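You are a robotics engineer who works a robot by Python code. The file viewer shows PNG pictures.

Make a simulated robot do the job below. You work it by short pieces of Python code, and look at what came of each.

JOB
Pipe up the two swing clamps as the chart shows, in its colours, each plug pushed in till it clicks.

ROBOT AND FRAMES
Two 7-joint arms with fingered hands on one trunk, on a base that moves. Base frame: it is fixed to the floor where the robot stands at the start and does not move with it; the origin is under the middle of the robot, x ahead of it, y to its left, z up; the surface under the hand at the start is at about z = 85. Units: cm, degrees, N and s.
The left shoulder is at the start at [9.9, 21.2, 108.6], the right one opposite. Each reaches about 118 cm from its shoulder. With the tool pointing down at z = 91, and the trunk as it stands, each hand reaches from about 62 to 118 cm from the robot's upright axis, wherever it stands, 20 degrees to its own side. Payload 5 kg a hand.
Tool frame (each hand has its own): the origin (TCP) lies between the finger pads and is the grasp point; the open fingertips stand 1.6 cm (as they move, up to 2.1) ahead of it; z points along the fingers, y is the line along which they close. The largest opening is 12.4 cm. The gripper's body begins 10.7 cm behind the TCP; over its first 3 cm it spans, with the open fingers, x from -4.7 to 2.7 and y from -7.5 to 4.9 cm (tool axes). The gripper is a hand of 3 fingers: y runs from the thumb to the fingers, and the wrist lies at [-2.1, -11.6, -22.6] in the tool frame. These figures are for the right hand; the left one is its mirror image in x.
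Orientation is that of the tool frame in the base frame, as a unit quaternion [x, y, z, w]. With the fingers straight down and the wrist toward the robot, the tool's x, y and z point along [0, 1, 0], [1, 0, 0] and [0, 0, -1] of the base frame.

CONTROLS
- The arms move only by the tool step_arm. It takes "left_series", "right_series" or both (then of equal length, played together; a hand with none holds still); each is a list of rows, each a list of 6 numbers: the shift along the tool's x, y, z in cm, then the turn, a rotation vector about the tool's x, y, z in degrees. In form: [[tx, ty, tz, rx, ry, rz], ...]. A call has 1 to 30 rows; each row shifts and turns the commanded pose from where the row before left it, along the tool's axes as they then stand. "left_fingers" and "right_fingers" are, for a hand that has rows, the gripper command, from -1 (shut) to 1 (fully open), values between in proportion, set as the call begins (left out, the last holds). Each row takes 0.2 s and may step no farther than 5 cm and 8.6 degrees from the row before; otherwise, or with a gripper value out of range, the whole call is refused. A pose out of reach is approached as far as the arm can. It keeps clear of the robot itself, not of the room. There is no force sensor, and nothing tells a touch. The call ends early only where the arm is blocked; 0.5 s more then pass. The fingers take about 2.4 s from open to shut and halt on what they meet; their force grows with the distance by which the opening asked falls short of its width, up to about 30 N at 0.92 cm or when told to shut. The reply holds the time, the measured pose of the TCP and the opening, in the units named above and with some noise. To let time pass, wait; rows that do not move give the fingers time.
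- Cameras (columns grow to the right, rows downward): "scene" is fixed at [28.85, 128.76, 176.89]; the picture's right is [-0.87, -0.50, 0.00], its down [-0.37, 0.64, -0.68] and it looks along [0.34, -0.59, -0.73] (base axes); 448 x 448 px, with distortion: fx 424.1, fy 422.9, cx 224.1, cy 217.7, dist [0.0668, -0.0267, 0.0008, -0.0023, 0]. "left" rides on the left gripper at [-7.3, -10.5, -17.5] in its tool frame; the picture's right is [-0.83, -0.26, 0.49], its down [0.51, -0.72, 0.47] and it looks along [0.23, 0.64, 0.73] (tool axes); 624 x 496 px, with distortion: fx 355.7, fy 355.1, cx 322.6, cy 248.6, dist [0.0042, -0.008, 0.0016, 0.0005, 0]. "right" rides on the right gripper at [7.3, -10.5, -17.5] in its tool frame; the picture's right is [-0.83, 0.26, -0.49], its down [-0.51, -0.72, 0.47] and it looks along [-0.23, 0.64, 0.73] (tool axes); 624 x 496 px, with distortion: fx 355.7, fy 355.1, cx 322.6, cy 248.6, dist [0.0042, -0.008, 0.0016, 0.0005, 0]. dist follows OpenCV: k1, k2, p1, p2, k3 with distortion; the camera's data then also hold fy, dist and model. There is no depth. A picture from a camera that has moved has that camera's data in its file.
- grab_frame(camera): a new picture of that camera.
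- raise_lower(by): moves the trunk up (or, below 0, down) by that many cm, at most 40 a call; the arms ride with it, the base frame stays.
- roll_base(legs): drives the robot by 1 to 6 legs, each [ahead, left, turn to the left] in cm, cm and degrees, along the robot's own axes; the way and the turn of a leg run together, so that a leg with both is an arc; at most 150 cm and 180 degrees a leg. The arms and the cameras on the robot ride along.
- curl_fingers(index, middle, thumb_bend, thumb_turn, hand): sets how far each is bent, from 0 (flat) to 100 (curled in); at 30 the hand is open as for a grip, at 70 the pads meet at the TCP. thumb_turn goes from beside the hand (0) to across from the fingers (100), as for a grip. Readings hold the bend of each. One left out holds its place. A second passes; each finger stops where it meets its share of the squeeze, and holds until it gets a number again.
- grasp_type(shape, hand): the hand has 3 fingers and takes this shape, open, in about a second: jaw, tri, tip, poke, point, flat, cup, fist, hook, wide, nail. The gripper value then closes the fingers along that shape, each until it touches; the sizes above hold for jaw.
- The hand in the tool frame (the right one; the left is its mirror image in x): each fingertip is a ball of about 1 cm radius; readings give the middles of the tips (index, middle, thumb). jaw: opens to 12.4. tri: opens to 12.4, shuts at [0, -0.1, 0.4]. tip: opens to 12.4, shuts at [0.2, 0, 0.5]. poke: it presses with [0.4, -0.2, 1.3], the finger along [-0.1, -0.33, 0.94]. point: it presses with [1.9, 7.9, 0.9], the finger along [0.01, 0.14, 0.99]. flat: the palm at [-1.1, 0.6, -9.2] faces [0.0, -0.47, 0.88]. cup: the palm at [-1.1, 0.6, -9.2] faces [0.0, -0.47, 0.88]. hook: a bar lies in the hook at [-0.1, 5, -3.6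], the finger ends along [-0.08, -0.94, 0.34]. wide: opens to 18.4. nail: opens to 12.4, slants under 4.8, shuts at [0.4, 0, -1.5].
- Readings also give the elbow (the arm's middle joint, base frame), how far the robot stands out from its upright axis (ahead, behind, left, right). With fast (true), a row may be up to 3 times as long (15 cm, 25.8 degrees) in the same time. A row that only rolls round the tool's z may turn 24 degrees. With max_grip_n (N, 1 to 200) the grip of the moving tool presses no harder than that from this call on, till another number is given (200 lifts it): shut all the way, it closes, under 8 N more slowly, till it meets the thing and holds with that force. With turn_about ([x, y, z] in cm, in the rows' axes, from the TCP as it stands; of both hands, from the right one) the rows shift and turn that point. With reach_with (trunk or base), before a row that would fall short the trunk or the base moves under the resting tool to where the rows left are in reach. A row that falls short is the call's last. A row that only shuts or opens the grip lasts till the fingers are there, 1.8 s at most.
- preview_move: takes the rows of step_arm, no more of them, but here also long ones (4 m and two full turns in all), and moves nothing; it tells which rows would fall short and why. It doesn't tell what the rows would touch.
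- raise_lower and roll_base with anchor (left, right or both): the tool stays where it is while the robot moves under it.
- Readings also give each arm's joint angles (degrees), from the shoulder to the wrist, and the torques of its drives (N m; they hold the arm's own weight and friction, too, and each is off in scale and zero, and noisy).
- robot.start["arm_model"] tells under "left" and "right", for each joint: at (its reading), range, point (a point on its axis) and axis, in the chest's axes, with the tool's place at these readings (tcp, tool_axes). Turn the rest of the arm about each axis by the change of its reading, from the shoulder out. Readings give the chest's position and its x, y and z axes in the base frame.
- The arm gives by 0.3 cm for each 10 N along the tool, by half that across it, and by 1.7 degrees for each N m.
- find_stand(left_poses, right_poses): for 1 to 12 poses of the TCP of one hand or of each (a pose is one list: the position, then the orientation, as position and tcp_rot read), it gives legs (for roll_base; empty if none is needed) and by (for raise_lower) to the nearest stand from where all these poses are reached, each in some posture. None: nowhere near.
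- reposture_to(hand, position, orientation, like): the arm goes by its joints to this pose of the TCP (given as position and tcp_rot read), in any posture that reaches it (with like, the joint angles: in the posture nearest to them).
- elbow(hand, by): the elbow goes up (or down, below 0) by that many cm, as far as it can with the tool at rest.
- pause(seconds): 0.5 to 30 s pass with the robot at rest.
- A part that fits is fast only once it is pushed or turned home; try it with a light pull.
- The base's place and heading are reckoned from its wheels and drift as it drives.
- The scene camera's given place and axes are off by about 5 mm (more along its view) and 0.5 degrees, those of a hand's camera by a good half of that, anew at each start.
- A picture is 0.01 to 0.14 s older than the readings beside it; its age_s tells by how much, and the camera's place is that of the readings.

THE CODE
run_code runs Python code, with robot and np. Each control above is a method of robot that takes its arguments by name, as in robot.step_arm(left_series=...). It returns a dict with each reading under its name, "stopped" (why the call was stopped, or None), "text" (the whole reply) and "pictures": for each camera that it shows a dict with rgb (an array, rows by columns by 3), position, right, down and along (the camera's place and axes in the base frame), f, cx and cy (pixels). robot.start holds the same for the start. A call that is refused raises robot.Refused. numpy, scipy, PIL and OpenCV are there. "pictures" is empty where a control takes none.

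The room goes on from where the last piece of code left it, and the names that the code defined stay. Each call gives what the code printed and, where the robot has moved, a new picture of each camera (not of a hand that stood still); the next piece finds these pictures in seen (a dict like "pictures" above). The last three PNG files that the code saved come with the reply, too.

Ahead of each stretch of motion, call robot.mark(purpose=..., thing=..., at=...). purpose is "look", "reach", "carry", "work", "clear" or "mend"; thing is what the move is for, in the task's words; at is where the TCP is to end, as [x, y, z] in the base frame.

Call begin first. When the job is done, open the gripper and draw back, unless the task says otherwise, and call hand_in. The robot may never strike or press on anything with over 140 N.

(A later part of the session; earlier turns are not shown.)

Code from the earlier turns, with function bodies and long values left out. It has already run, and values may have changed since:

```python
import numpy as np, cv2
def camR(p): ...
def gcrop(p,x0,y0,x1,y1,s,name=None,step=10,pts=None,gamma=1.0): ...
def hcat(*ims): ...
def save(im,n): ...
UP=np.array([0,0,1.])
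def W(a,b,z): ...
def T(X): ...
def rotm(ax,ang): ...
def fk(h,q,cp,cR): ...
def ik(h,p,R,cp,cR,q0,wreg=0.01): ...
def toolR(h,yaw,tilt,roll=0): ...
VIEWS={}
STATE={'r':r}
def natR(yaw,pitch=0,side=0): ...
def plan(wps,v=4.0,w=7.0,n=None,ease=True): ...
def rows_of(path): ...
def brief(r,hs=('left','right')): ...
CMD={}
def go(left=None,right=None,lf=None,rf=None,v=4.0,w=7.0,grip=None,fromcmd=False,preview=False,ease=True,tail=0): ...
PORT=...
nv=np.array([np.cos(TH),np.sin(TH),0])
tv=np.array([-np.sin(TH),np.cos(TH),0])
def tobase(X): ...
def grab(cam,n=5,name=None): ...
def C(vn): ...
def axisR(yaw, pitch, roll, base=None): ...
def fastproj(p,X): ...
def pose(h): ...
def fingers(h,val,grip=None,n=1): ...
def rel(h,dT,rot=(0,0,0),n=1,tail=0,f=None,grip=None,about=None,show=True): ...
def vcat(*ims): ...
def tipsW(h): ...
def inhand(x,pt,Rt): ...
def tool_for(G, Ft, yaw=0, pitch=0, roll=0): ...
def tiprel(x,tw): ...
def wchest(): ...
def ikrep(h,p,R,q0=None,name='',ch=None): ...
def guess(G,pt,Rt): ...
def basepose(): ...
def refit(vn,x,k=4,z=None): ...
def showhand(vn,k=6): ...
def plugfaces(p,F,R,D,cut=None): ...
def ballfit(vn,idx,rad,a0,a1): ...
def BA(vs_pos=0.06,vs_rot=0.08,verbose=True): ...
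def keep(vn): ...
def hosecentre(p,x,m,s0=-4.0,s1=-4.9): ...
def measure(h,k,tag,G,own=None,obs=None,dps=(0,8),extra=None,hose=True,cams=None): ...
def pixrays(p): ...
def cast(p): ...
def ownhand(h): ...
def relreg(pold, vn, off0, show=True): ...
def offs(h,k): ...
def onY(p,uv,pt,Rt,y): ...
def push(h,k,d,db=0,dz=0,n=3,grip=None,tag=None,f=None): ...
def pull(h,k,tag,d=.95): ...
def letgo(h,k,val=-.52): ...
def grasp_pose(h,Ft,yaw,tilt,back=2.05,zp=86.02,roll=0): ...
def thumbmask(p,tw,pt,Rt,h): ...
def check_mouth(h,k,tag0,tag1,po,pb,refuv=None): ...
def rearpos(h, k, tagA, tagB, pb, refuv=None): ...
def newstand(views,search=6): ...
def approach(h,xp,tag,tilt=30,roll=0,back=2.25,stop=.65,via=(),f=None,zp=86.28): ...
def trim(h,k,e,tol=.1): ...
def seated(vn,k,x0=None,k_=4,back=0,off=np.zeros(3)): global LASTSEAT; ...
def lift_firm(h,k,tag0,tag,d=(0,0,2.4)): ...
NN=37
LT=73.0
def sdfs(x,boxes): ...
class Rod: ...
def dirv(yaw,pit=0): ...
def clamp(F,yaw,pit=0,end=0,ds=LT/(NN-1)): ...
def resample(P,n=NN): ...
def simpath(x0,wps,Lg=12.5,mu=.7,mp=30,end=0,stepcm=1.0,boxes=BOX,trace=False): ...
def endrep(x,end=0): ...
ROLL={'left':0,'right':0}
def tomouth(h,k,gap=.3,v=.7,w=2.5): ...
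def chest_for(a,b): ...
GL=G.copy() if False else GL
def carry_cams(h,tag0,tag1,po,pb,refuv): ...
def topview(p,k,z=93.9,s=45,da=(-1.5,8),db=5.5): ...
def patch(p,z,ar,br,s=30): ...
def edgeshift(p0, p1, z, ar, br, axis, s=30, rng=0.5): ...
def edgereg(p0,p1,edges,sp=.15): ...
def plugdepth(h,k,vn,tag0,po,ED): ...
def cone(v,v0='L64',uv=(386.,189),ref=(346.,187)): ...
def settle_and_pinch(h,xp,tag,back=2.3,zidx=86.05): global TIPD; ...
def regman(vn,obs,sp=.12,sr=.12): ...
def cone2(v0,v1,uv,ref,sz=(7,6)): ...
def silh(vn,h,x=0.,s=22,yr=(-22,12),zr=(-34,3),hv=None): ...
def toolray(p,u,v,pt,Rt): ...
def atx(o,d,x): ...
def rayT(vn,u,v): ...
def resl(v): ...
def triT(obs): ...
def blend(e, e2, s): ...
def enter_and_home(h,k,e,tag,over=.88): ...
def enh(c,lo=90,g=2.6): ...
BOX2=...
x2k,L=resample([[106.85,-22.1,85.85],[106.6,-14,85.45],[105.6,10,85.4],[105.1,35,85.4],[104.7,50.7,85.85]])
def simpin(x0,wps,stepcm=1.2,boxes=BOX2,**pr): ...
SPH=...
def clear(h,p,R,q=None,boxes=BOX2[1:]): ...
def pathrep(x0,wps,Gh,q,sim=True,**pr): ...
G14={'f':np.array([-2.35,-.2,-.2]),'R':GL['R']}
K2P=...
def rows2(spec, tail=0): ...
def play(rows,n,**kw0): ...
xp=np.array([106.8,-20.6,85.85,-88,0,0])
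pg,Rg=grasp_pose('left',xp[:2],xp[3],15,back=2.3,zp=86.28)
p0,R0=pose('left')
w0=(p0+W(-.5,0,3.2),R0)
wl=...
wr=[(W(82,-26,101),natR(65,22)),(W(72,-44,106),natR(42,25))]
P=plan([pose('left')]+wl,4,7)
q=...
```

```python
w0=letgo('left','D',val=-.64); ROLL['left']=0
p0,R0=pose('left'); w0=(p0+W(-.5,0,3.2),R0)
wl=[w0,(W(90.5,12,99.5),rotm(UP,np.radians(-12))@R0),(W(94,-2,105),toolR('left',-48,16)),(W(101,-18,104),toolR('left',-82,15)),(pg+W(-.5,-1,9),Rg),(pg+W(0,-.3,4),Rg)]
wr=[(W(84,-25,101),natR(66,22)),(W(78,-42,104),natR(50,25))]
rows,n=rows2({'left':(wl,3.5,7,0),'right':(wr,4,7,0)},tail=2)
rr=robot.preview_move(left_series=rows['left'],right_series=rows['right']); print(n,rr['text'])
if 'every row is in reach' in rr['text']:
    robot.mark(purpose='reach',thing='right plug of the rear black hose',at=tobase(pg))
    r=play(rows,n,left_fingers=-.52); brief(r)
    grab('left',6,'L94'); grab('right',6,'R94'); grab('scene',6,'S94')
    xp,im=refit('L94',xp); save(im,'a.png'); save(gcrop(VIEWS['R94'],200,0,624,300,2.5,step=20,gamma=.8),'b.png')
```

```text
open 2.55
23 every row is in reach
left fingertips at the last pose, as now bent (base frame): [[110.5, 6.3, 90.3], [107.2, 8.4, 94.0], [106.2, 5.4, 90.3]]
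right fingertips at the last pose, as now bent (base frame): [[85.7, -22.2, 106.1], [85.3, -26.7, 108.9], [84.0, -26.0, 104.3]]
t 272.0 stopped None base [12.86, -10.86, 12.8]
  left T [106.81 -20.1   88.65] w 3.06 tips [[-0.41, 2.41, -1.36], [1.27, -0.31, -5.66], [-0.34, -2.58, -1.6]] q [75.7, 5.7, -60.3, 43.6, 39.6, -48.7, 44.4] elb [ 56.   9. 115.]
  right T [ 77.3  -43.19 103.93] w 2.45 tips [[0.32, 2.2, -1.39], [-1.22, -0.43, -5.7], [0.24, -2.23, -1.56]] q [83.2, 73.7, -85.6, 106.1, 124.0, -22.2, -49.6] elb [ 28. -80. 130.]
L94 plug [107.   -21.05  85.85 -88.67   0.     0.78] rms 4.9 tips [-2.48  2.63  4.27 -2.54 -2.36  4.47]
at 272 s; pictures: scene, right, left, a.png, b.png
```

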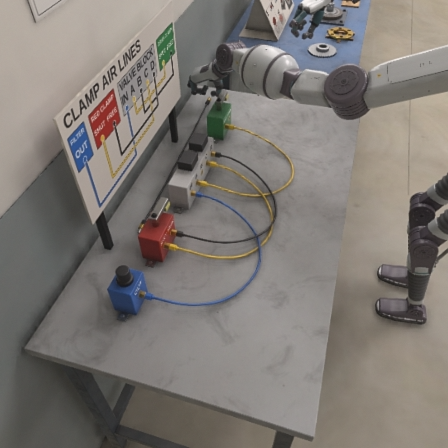

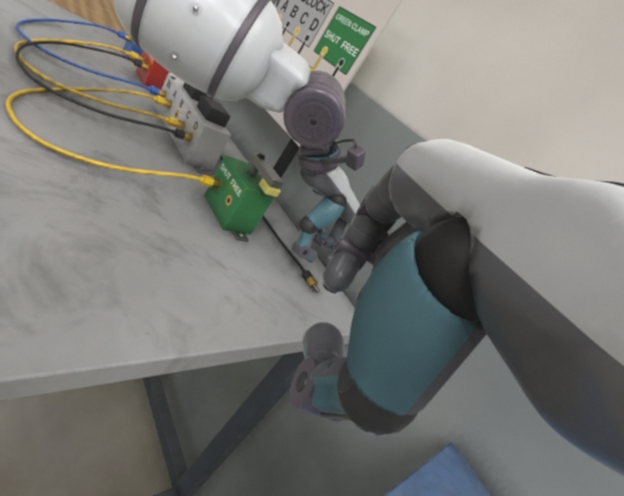

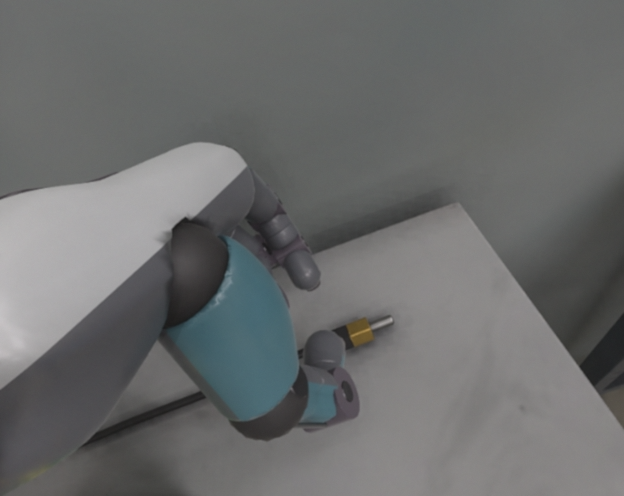

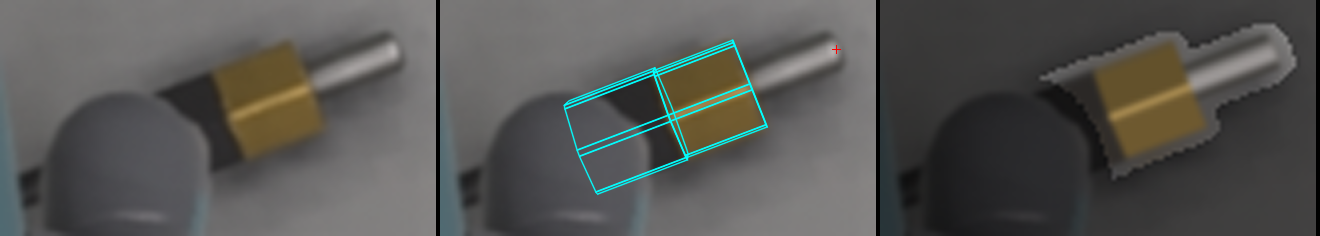

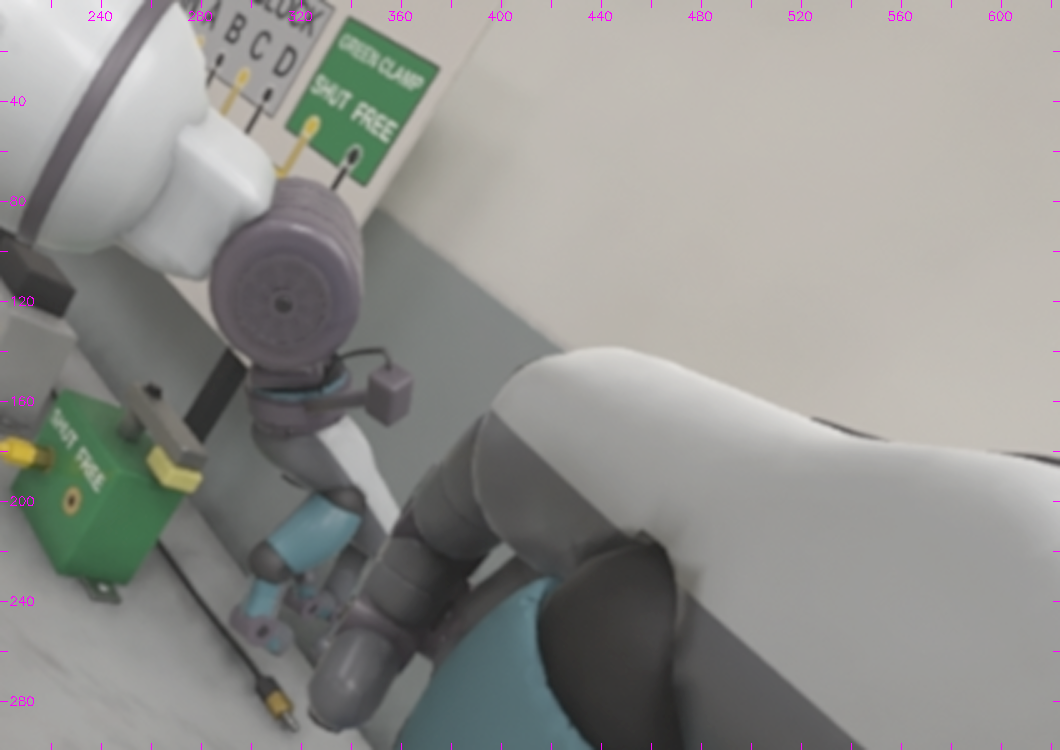

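```python
tw=tipsW('left'); q=tiprel(xp,tw); mid=q.mean(0); Rr_=np.array([nv,tv,UP])@axisR(xp[3],0,0)
d=Rr_@np.array([-2.3-mid[0],-(mid[1]+.07),0]); d[2]=86.8-T(tw)[0,2]; print(d)
r=rel('left',d,n=4,tail=1); print(r['left_joint torques']); grab('left',6,'L95'); grab('right',4,'R95'); xp2,im=refit('L95',xp); save(im,'a.png'); print(T(tipsW('left')))
print('plug by two views',triT([('L94',*fastproj(C('L94'),W(*xp[:3]))),('L95',*fastproj(C('L95'),W(*xp2[:3])))]))
save(gcrop(VIEWS['R95'],220,90,380,310,4,step=20,gamma=.8),'b.png')
```

```text
[-0.2  -0.21 -3.32]
t 273.4 None moved [-0.39 -0.13 -3.41] turn [0.08 0.08 0.11] now [106.78 -18.69  85.28] w 3.06 tips [-0.41, 2.41, -1.36] [-0.34, -2.58, -1.6]
[48.07, -2.37, 8.16, 9.89, -0.31, 1.31, 0.22]
L95 plug [106.94 -21.03  85.85 -88.3    0.     1.7 ] rms 3.6 tips [-2.33  2.32  0.86 -2.41 -2.67  1.06]
[[109.18 -18.64  86.71]
 [104.19 -18.7   86.91]]
plug by two views (array([107.26, -21.03,  85.3 ]), [0.01, 0.01])
at 273 s; pictures: scene, left, a.png, b.png
```

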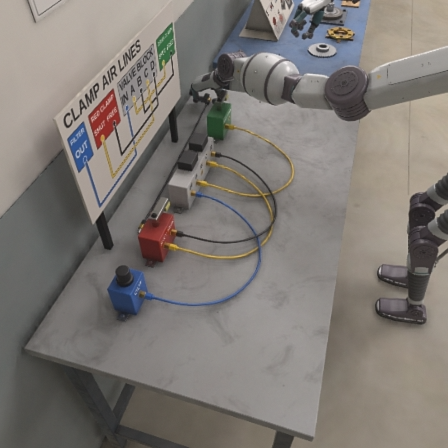

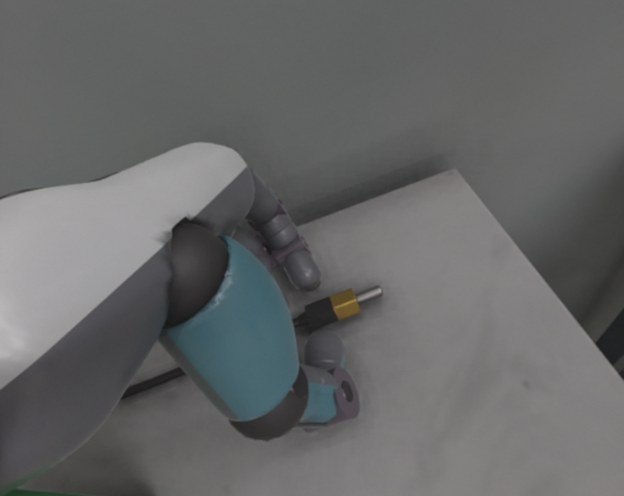

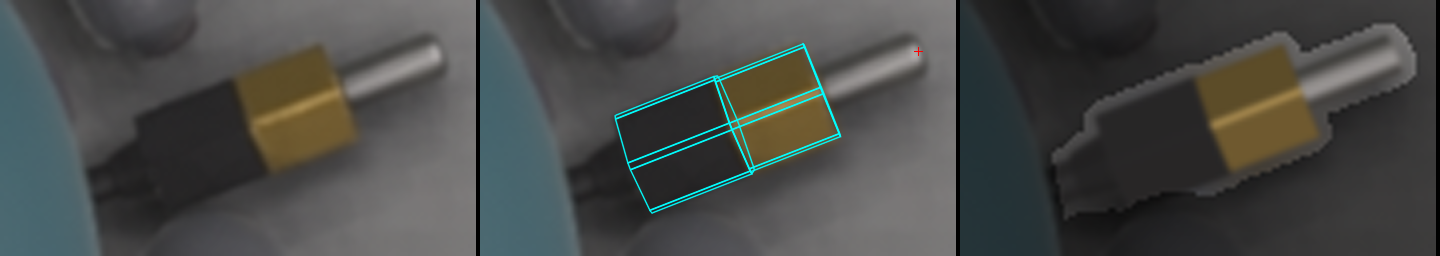

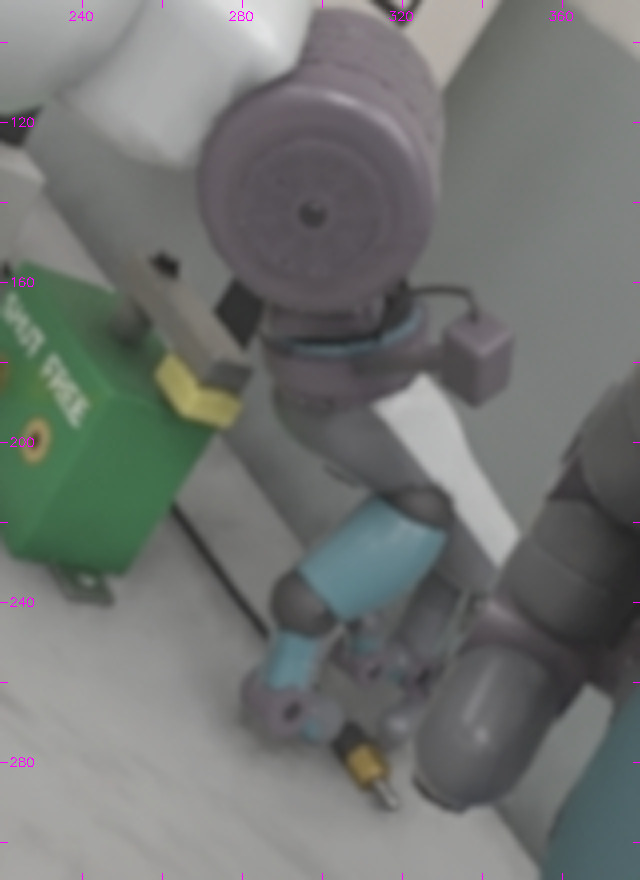

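```python
xq,im=settle_and_pinch('left',xp2,'96',back=2.3,zidx=86.05); save(im,'a.png')
```

```text
move [ 0.11 -0.06 -0.66]
t 274.2 None moved [ 0.13 -0.12 -0.6 ] turn [ 0.   -0.12  0.08] now [106.9  -18.81  84.69] w 3.06 tips [-0.41, 2.41, -1.36] [-0.34, -2.58, -1.6]
[[109.31 -18.75  86.12]
 [104.32 -18.83  86.31]] [48.02, -2.74, 7.92, 10.07, -0.55, 1.28, 0.2]
L96a plug [106.97 -21.12  85.85 -88.42   0.     2.25] rms 3.9 tips [-2.3   2.4   0.27 -2.37 -2.59  0.46]
t 276.2 stopped None base [12.86, -10.86, 12.8]
  left T [106.51 -20.46  84.84] w 0.83 tips [[-0.61, 1.23, -1.42], [1.15, -0.42, -6.62], [-0.29, -1.87, -1.63]] q [74.7, 4.1, -61.9, 39.3, 40.1, -44.5, 43.9] elb [ 56.   7. 113.]
L96 plug [106.5  -21.2   85.85 -91.68   0.     2.13] rms 4.9 tips [-2.24  1.63  0.45 -2.39 -1.49  0.55]
tip distance 3.12
at 276 s; pictures: scene, left, a.png
```

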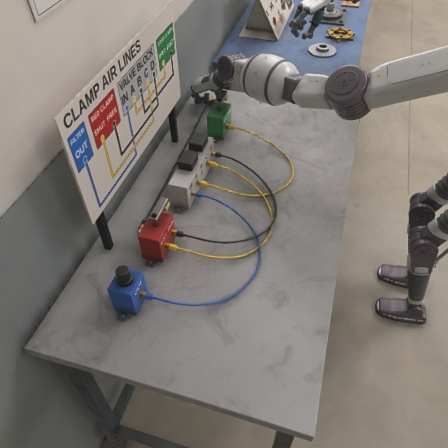

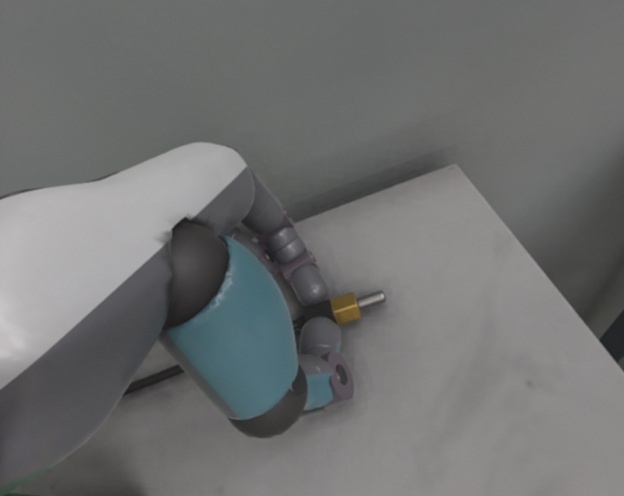

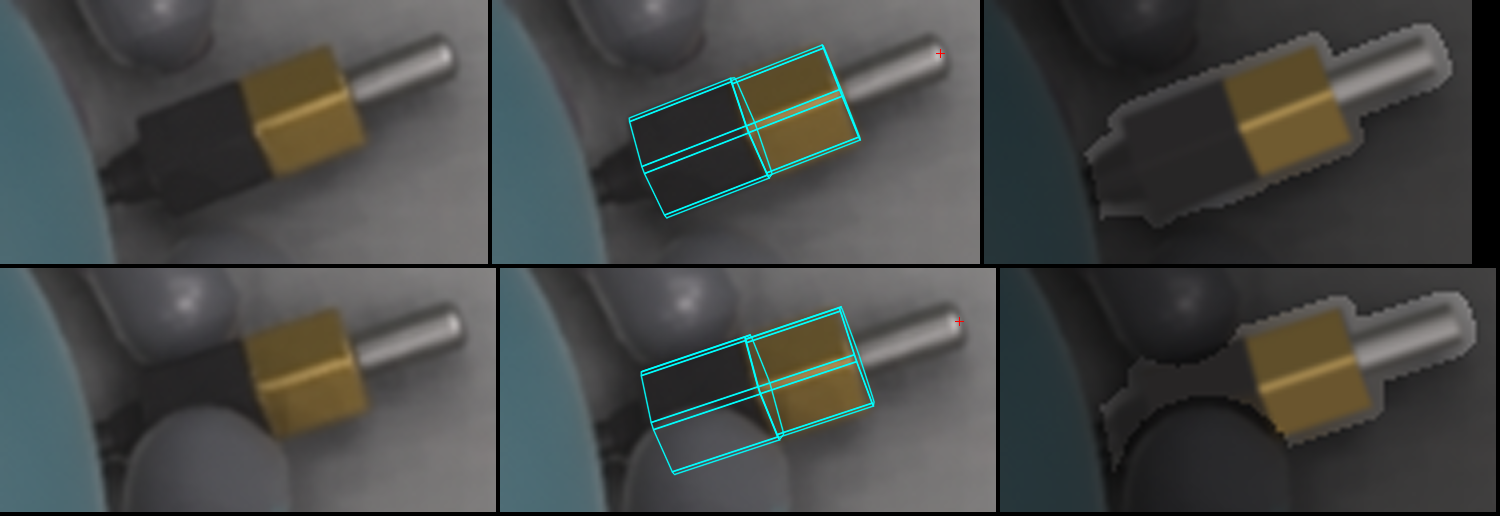

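```python
p0,R0=pose('left'); G96=inhand(xq,p0,R0); print(G96)
dR=rotm(nv,np.radians(-9)); Pp=p0+R0@np.array([-.4,-.3,-1.0]); R1=dR@R0; p1=Pp+W(0,-.8,3.0)-dR@(Pp-p0); print(guess(G96,p1,R1))
B_=BOX2[1:7]
for t in (0,.5,1):
    Rt_=rotm(nv,np.radians(-9*t))@R0; pt_=p0+(p1-p0)*t; print(clear('left',pt_+W(-.2,.35,0),Rt_,boxes=B_))
robot.mark(purpose='carry',thing='black plug to port B, lifting its hose over the blocks',at=tobase(PORT['B']+W(-6.7,0,-.8)))
r=go(left=[(p1,R1)],v=.9,w=3,ease=False); r=fingers('left',-1,grip=16,n=2); grab('left',6,'L97'); save(hcat(showhand('L96'),showhand('L97'),showhand('L85')),'a.png')
```

```text
{'f': array([-2.55, -0.55, -0.45]), 'R': array([[-0.96, -0.07, -0.25],
       [-0.07,  1.  , -0.03],
       [ 0.26, -0.01, -0.97]])}
[106.5  -21.97  89.2  -91.7    9.     2.4 ]
clear 0.9 (box 6, ball 17)
clear 1.4 (box 6, ball 17)
clear 2.0 (box 6, ball 17)
left 4 rows; off [-0.1   0.11 -0.05] [-0.32  0.31  0.1 ]
t 278.3 stopped None base [12.86, -10.86, 12.8]
  left T [106.57 -21.25  87.72] w 0.5 tips [[-0.6, 1.08, -1.31], [1.19, -0.31, -7.05], [-0.25, -1.68, -1.68]] q [73.4, 6.6, -57.4, 43.7, 46.1, -43.2, 42.2] elb [ 55.   9. 113.]
at 278 s; pictures: scene, left, a.png
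```

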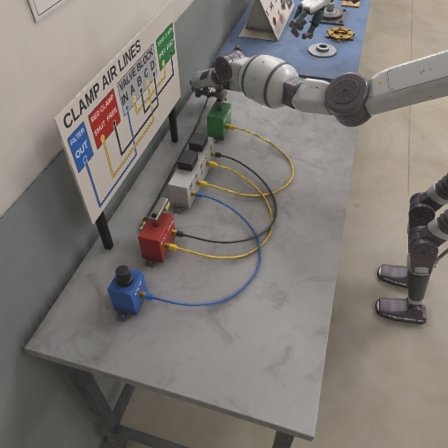

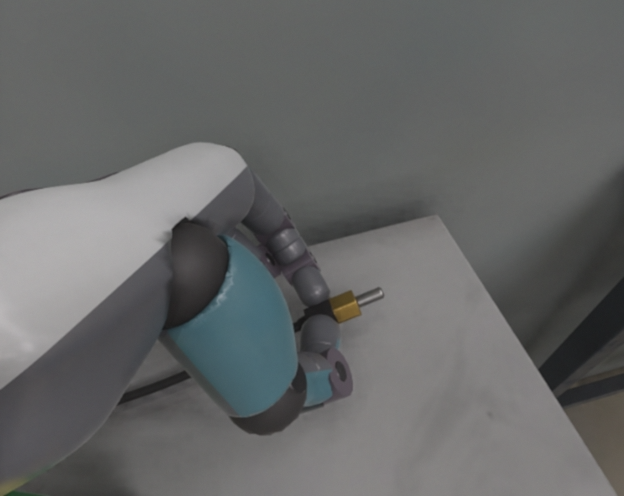

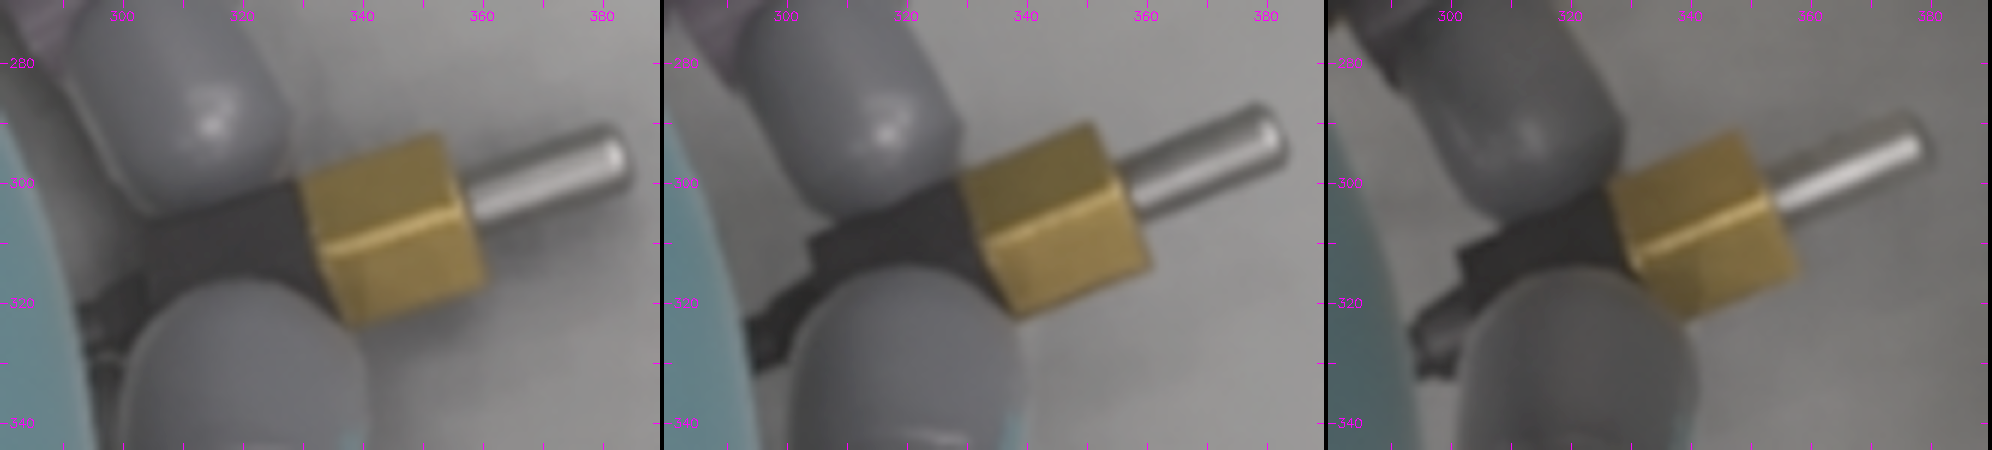

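```python
th=np.radians(10.5); G={'f':np.array([-2.5,-.3,-.45]),'R':np.array([[-np.cos(th),0,-np.sin(th)],[0,1,0],[np.sin(th),0,-np.cos(th)]])}; print(guess(G,*pose('left')))
K2P=[(106.5,-22,89.2,-90,13,0),(106.2,-22.3,97,-89,30,0),(106,-23,108,-88,50,0),(105.5,-24,122,-87,66,0),(104.5,-25.5,138,-86,76,0),(103.5,-27,150,-85,80,0),(101.5,-27,157,-85,82,0),(86,-21,157.5,-88,82,0),(66,-13,157,-92,80,0),(65,-5,147,-92,76,0),(67,6,131,-85,68,0),(72,17,114,-60,48,0),(80,24,100,-22,24,0),(86,25.1,92.5,-3,7,-1),(89.9,25.1,89.45,0,0,-1.5)]
x0=simpath(x2k,[(106.8,-20.6,85.85,-88,0),K2P[0][:5]],boxes=BOX2,Lg=14,mu=.125,mp=60)[-1]
tr=pathrep(x0,K2P,G,np.array(STATE['r']['left_joint angles'],float),Lg=14,mu=.125,mp=60)
w1=[tool_for(G,w[:3],*w[3:]) for w in K2P[1:7]]
rr=go(left=w1,v=3.2,w=6,preview=True)
```

```text
[106.68 -21.81  89.16 -87.6   13.63  -0.42]
(106.5, -22, 89.2, -90, 13, 0) [ 77.   8. -68.  43.  55. -40.  42.] err 0.0 mg 31 clear 2.0 (box 8, ball 6) M [-14.  -7.] tip (104.7,49.1,85.9) yaw 91 mina 104.7 hose clr 3.7
(106.2, -22.3, 97, -89, 30, 0) [ 76.  14. -63.  52.  67. -36.  42.] err 0.0 mg 37 clear 2.4 (box 8, ball 6) M [-23.   1.] tip (104.8,46.7,85.9) yaw 92 mina 104.8 hose clr 3.9
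(106, -23, 108, -88, 50, 0) [ 73.  16. -53.  58.  80. -32.  40.] err 0.0 mg 39 clear 2.6 (box 8, ball 6) M [-18.   4.] tip (105.0,40.1,85.9) yaw 91 mina 105.0 hose clr 4.2
(105.5, -24, 122, -87, 66, 0) [ 74.  17. -48.  65.  84. -29.  48.] err 0.0 mg 40 clear 3.2 (box 8, ball 6) M [-17.   5.] tip (105.1,28.6,85.9) yaw 90 mina 105.1 hose clr 4.4
(104.5, -25.5, 138, -86, 76, 0) [ 82.  18. -50.  70.  81. -26.  66.] err 0.0 mg 41 clear 4.3 (box 8, ball 6) M [-13.   6.] tip (105.1,13.2,85.5) yaw 89 mina 104.4 hose clr 3.9
(103.5, -27, 150, -85, 80, 0) [ 90.  17. -52.  71.  74. -27.  82.] err 0.0 mg 40 clear 5.3 (box 8, ball 6) M [-20.   6.] tip (104.5,-2.7,85.3) yaw 87 mina 103.4 hose clr 3.6
(101.5, -27, 157, -85, 82, 0) [ 94.  17. -50.  73.  71. -29.  89.] err 0.0 mg 40 clear 7.3 (box 8, ball 6) M [-32.   9.] tip (102.5,-19.3,85.4) yaw 80 mina 101.4 hose clr 9.7
(86, -21, 157.5, -88, 82, 0) [ 82.  26. -38. 102.  60. -43. 102.] err 0.0 mg 42 clear 22.6 (box 8, ball 6) M [-69.  12.] tip (87.6,-20.4,85.4) yaw -19 mina 86.0 hose clr 13.1
(66, -13, 157, -92, 80, 0) [ 70.  35. -20. 130.  66. -58. 109.] err 0.0 mg 14 clear 41.2 (box 7, ball 8) M [-83.  23.] tip (71.1,-13.5,85.4) yaw -23 mina 66.0 hose clr 23.8
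(65, -5, 147, -92, 76, 0) [ 53.  49. -13. 133.  78. -48.  94.] err 0.0 mg 11 clear 37.0 (box 7, ball 6) M [-42. -25.] tip (71.3,-13.8,85.3) yaw -60 mina 62.9 hose clr 23.7
(67, 6, 131, -85, 68, 0) [ 22.  54.   4. 130.  86. -43.  69.] err 0.0 mg 14 clear 33.9 (box 7, ball 6) M [-11. -10.] tip (70.7,-14.7,85.9) yaw -78 mina 65.4 hose clr 24.4
(72, 17, 114, -60, 48, 0) [  8.  49.  10. 129.  49. -51.  78.] err 0.0 mg 15 clear 24.1 (box 4, ball 5) M [-15.  46.] tip (70.8,-15.8,85.9) yaw -78 mina 65.0 hose clr 24.5
(80, 24, 100, -22, 24, 0) [ 28.  48. -20. 120.   9. -86. 111.] err 0.0 mg 24 clear 14.6 (box 1, ball 5) M [-116.  -46.] tip (72.6,-17.0,85.9) yaw -48 mina 56.3 hose clr 14.4
(86, 25.1, 92.5, -3, 7, -1) [  41.   31.  -23.   98.   -2. -106.  106.] err 0.0 mg 9 clear 9.1 (box 1, ball 5) M [-123.  -10.] tip (72.7,-17.0,85.9) yaw -43 mina 56.2 hose clr 6.7
(89.9, 25.1, 89.45, 0, 0, -1.5) [  44.   18.  -14.   85.  -15. -106.   93.] err 0.0 mg 9 clear 5.3 (box 1, ball 5) M [-126.  -14.] tip (72.7,-17.1,85.9) yaw -43 mina 57.5 hose clr 2.8
24 rows every row is in reach
left fingertips at the last pose, as now bent (base frame): [[105.8, -2.6, 155.0], [102.7, 2.4, 153.0], [103.1, -3.2, 154.7]]
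at 278 s; pictures: scene
```

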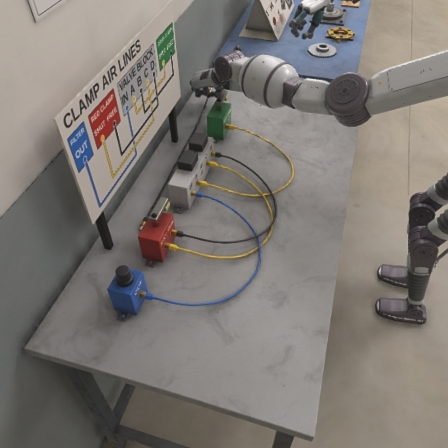

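```python
def wallview(vn,a=117,br=(-60,30),zr=(90,175),s=4):
    p=C(vn); Z,B=np.meshgrid(np.arange(zr[1],zr[0],-1/s),np.arange(br[1],br[0],-1/s),indexing='ij'); X=a*nv+B[...,None]*tv+Z[...,None]*UP; uv=fastproj(p,X); Xc=(X-p['position'])@camR(p); uv[(Xc[...,2]<=0)|((Xc[...,0]**2+Xc[...,1]**2)>1.6*Xc[...,2]**2)]=-10
    im=cv2.remap(p['rgb'],uv[...,0].astype(np.float32),uv[...,1].astype(np.float32),cv2.INTER_LINEAR).copy()
    cv2.rectangle(im,(int((br[1]+12)*s),int((zr[1]-166)*s)),(int((br[1]+36)*s),int((zr[1]-95)*s)),(255,0,255),1); cv2.putText(im,vn,(4,14),0,.5,(255,255,0),1); return im
save(vcat(hcat(*[wallview(v) for v in ('R94','R81','R14','S94')]),hcat(*[wallview(v) for v in ('R0','L0','R1','L58')])),'a.png')
```

```text
at 278 s; pictures: a.png
```

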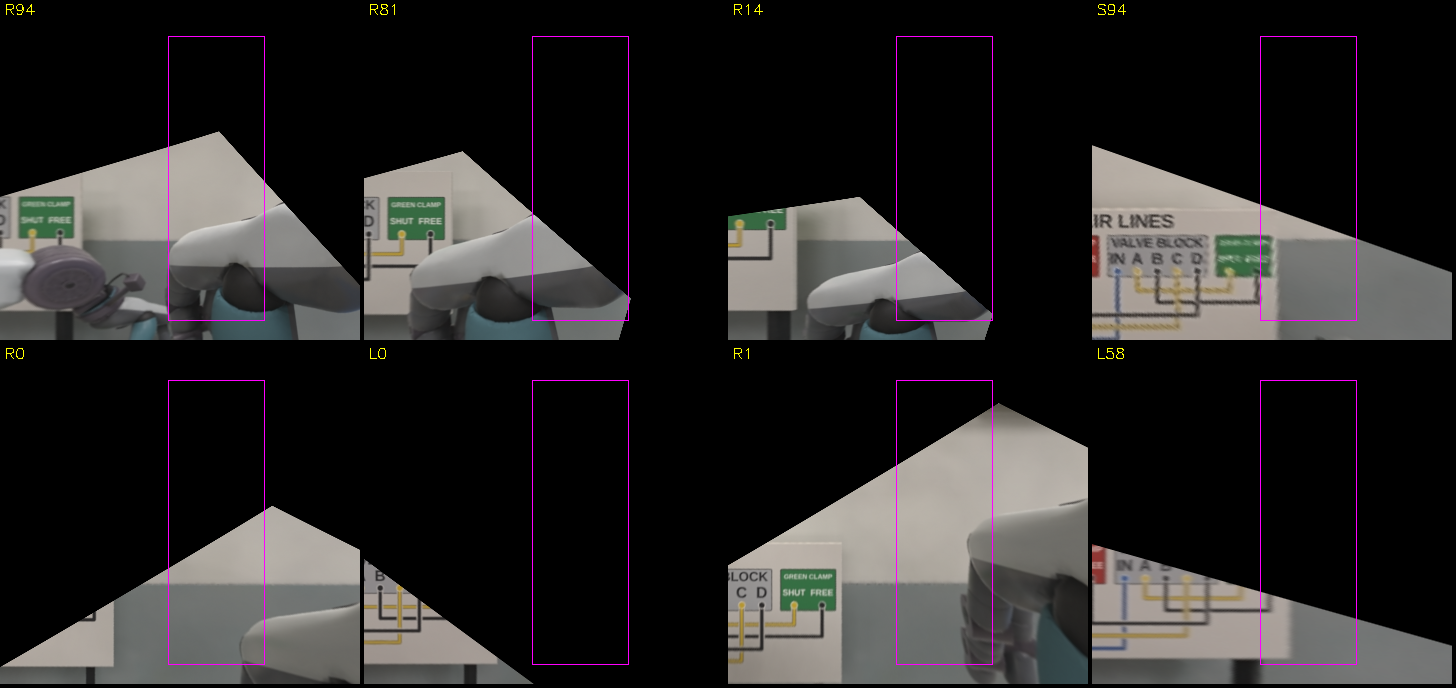

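```python
w1=[tool_for(G,w[:3],*w[3:]) for w in K2P[1:4]+[(104.8,-25,131,-86,72,0)]]
r=go(left=w1,v=3.2,w=6,tail=1); brief(r,['left'])
grab('left',6,'L98'); grab('right',4,'R98'); grab('scene',4,'S98')
save(hcat(wallview('L98',br=(-90,10),zr=(110,200),s=6),showhand('L98')),'a.png')
```

```text
left 17 rows; off [-0.11 -0.04 -0.11] [ 0.01 -0.33 -0.24]
t 282.0 stopped None base [12.86, -10.86, 12.8]
  left T [104.53 -26.65 128.43] w 0.5 tips [[-0.6, 1.08, -1.31], [1.19, -0.31, -7.05], [-0.25, -1.68, -1.68]] q [71.8, 11.0, -34.1, 69.2, 72.1, -36.1, 54.8] elb [ 55.  14. 113.]
at 282 s; pictures: scene, left, a.png
```

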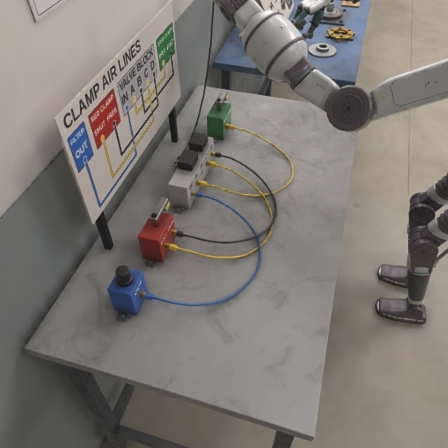

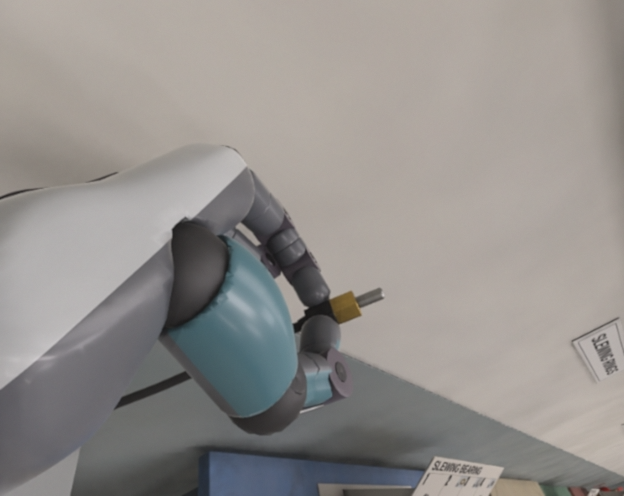

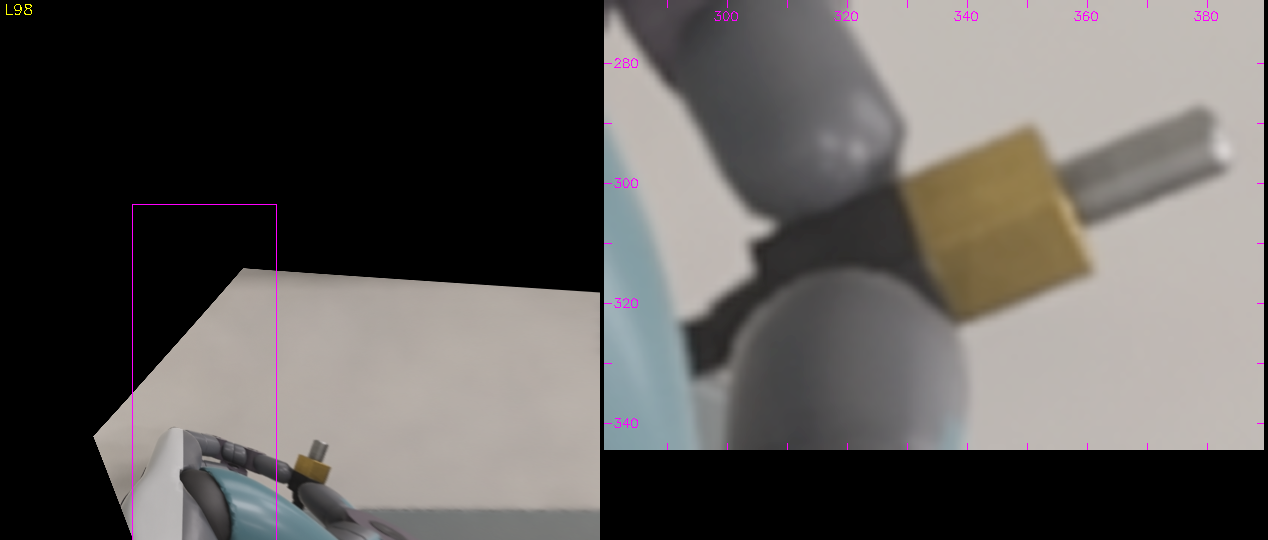

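```python
r=go(left=[tool_for(G,(104,-26,141),-86,86,0)],v=3.2,w=6,tail=1); brief(r,['left'])
grab('left',6,'L99'); grab('right',4,'R99'); grab('scene',4,'S99')
save(wallview('L99',br=(-90,10),zr=(110,200),s=6),'a.png'); save(gcrop(VIEWS['L99'],0,0,624,496,1.6,step=50,gamma=.85),'b.png')
```

```text
left 7 rows; off [ 0.13  0.   -0.05] [0.02 0.46 0.04]
t 283.6 stopped None base [12.86, -10.86, 12.8]
  left T [104.1  -28.29 138.47] w 0.5 tips [[-0.6, 1.08, -1.31], [1.19, -0.31, -7.05], [-0.25, -1.68, -1.68]] q [73.4, 7.4, -30.1, 70.3, 73.4, -31.4, 61.5] elb [ 56.  11. 114.]
at 284 s; pictures: scene, left, a.png, b.png
```

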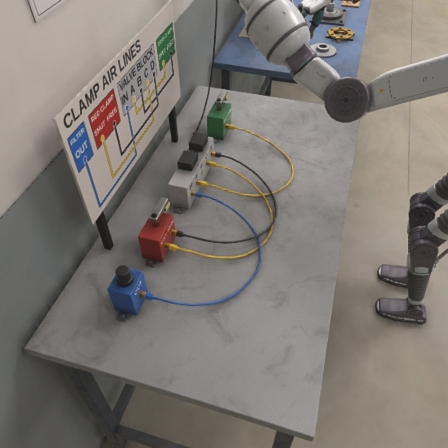

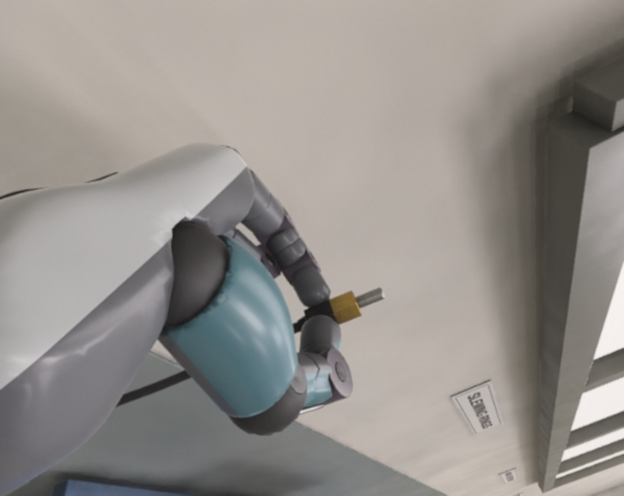

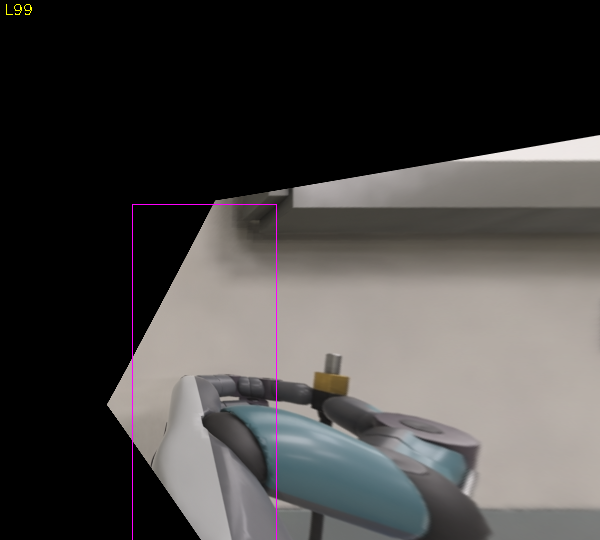

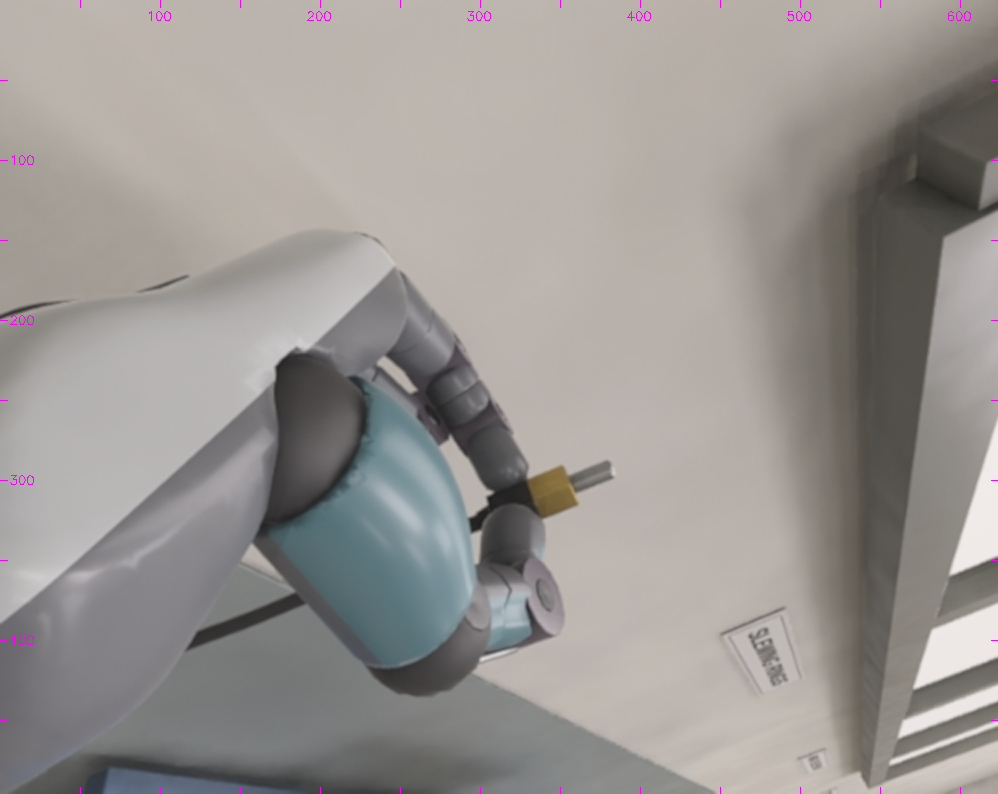

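```python
BOX2.append(((110,-300,160.5),(118,-26,250)))
w2=[tool_for(G,(103,-27,150),-86,84,0),tool_for(G,(100.8,-27,157),-86,82,0)]
for p,R in w2: print(clear('left',p,R))
r=go(left=w2,v=2.2,w=6,tail=2); brief(r,['left'])
grab('left',4,'L100'); grab('right',5,'R100'); grab('scene',5,'S100')
save(hcat(gcrop(VIEWS['R100'],190,100,390,330,4,step=20,gamma=.8),gcrop(VIEWS['S100'],180,50,260,165,8,step=20,gamma=.8)),'a.png'); save(showhand('L100'),'b.png')
```

```text
clear 5.8 (box 8, ball 6)
clear 8.0 (box 8, ball 6)
left 12 rows; off [-0.06  0.04  0.07] [ 0.04 -0.12  0.06]
t 286.7 stopped None base [12.86, -10.86, 12.8]
  left T [100.54 -29.15 154.68] w 0.45 tips [[-0.59, 1.13, -1.43], [1.19, -0.31, -7.05], [-0.25, -1.68, -1.68]] q [86.4, 9.8, -33.9, 74.2, 63.8, -40.0, 81.0] elb [ 60.  13. 124.]
at 288 s; pictures: scene, left, a.png, b.png
```

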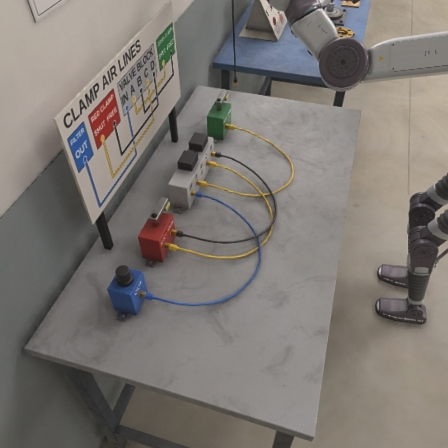

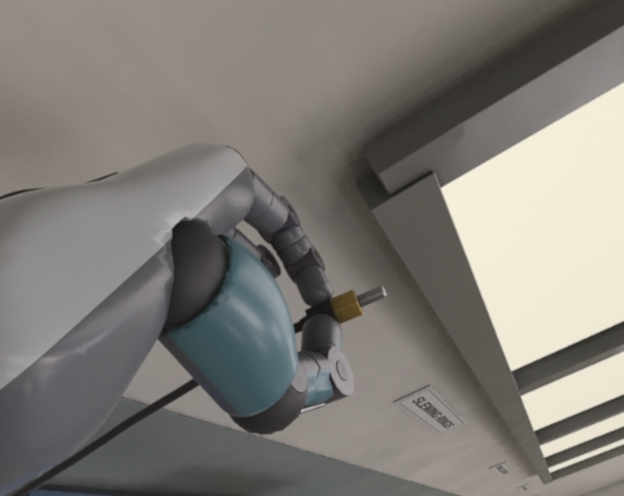

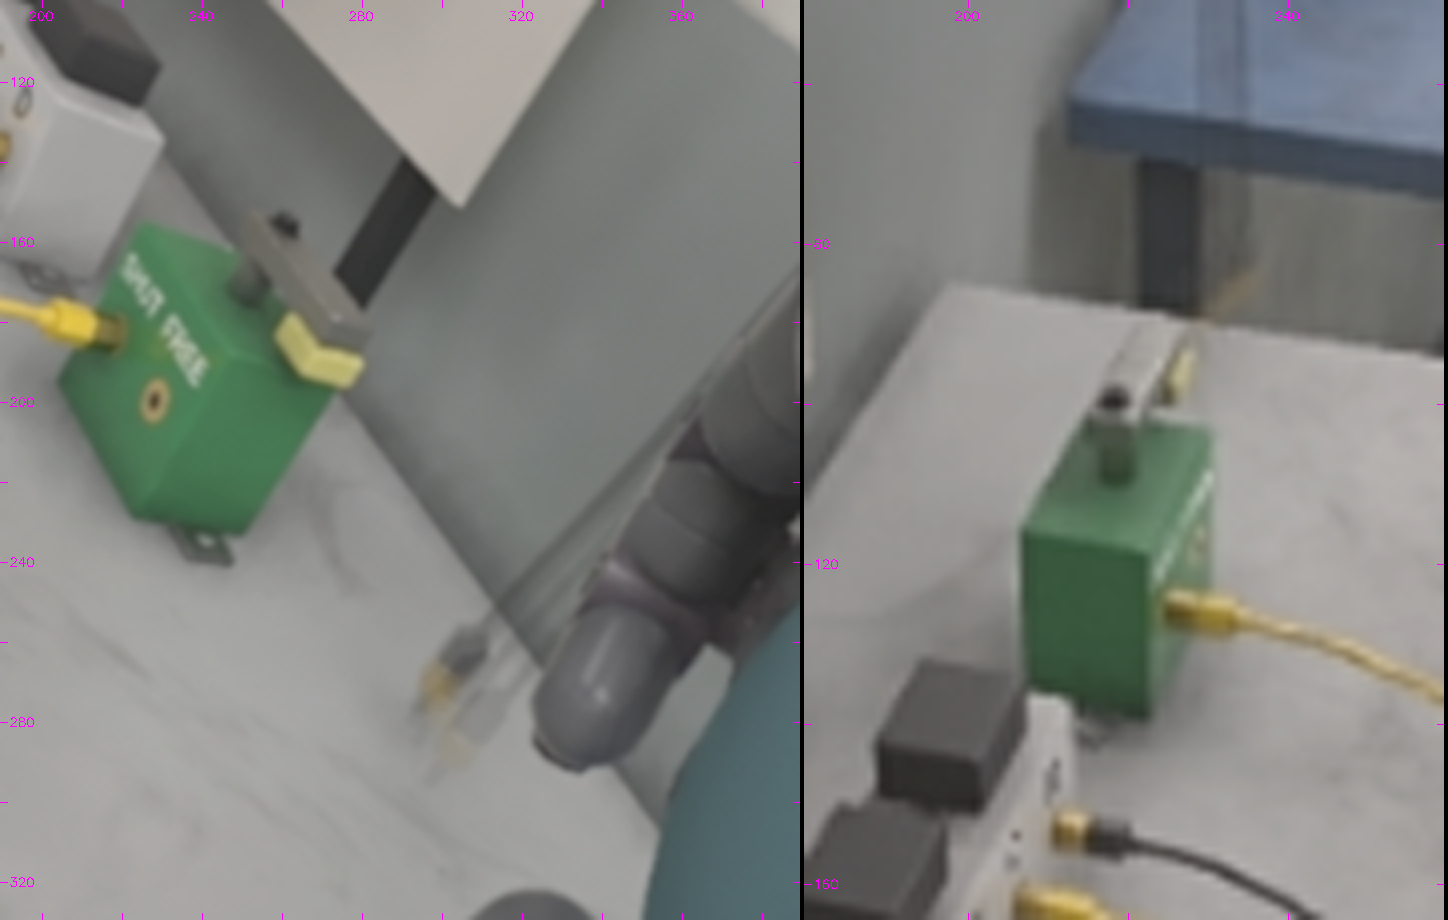

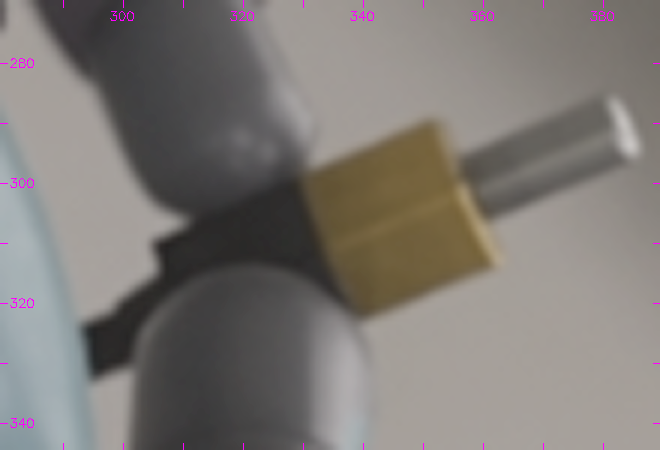

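```python
ims=[]
for i in range(3):
    a=grab('right',1,'R101_%d'%i); b=grab('scene',1,'S101_%d'%i)
    ims.append(vcat(gcrop(a,270,235,340,315,6,gamma=.8),gcrop(b,213,62,255,105,10,gamma=.8)))
save(hcat(*ims),'a.png'); print(guess(G,*pose('left')))
```

```text
[100.74 -26.95 157.06 -86.81  82.     0.88]
at 291 s; pictures: a.png
```

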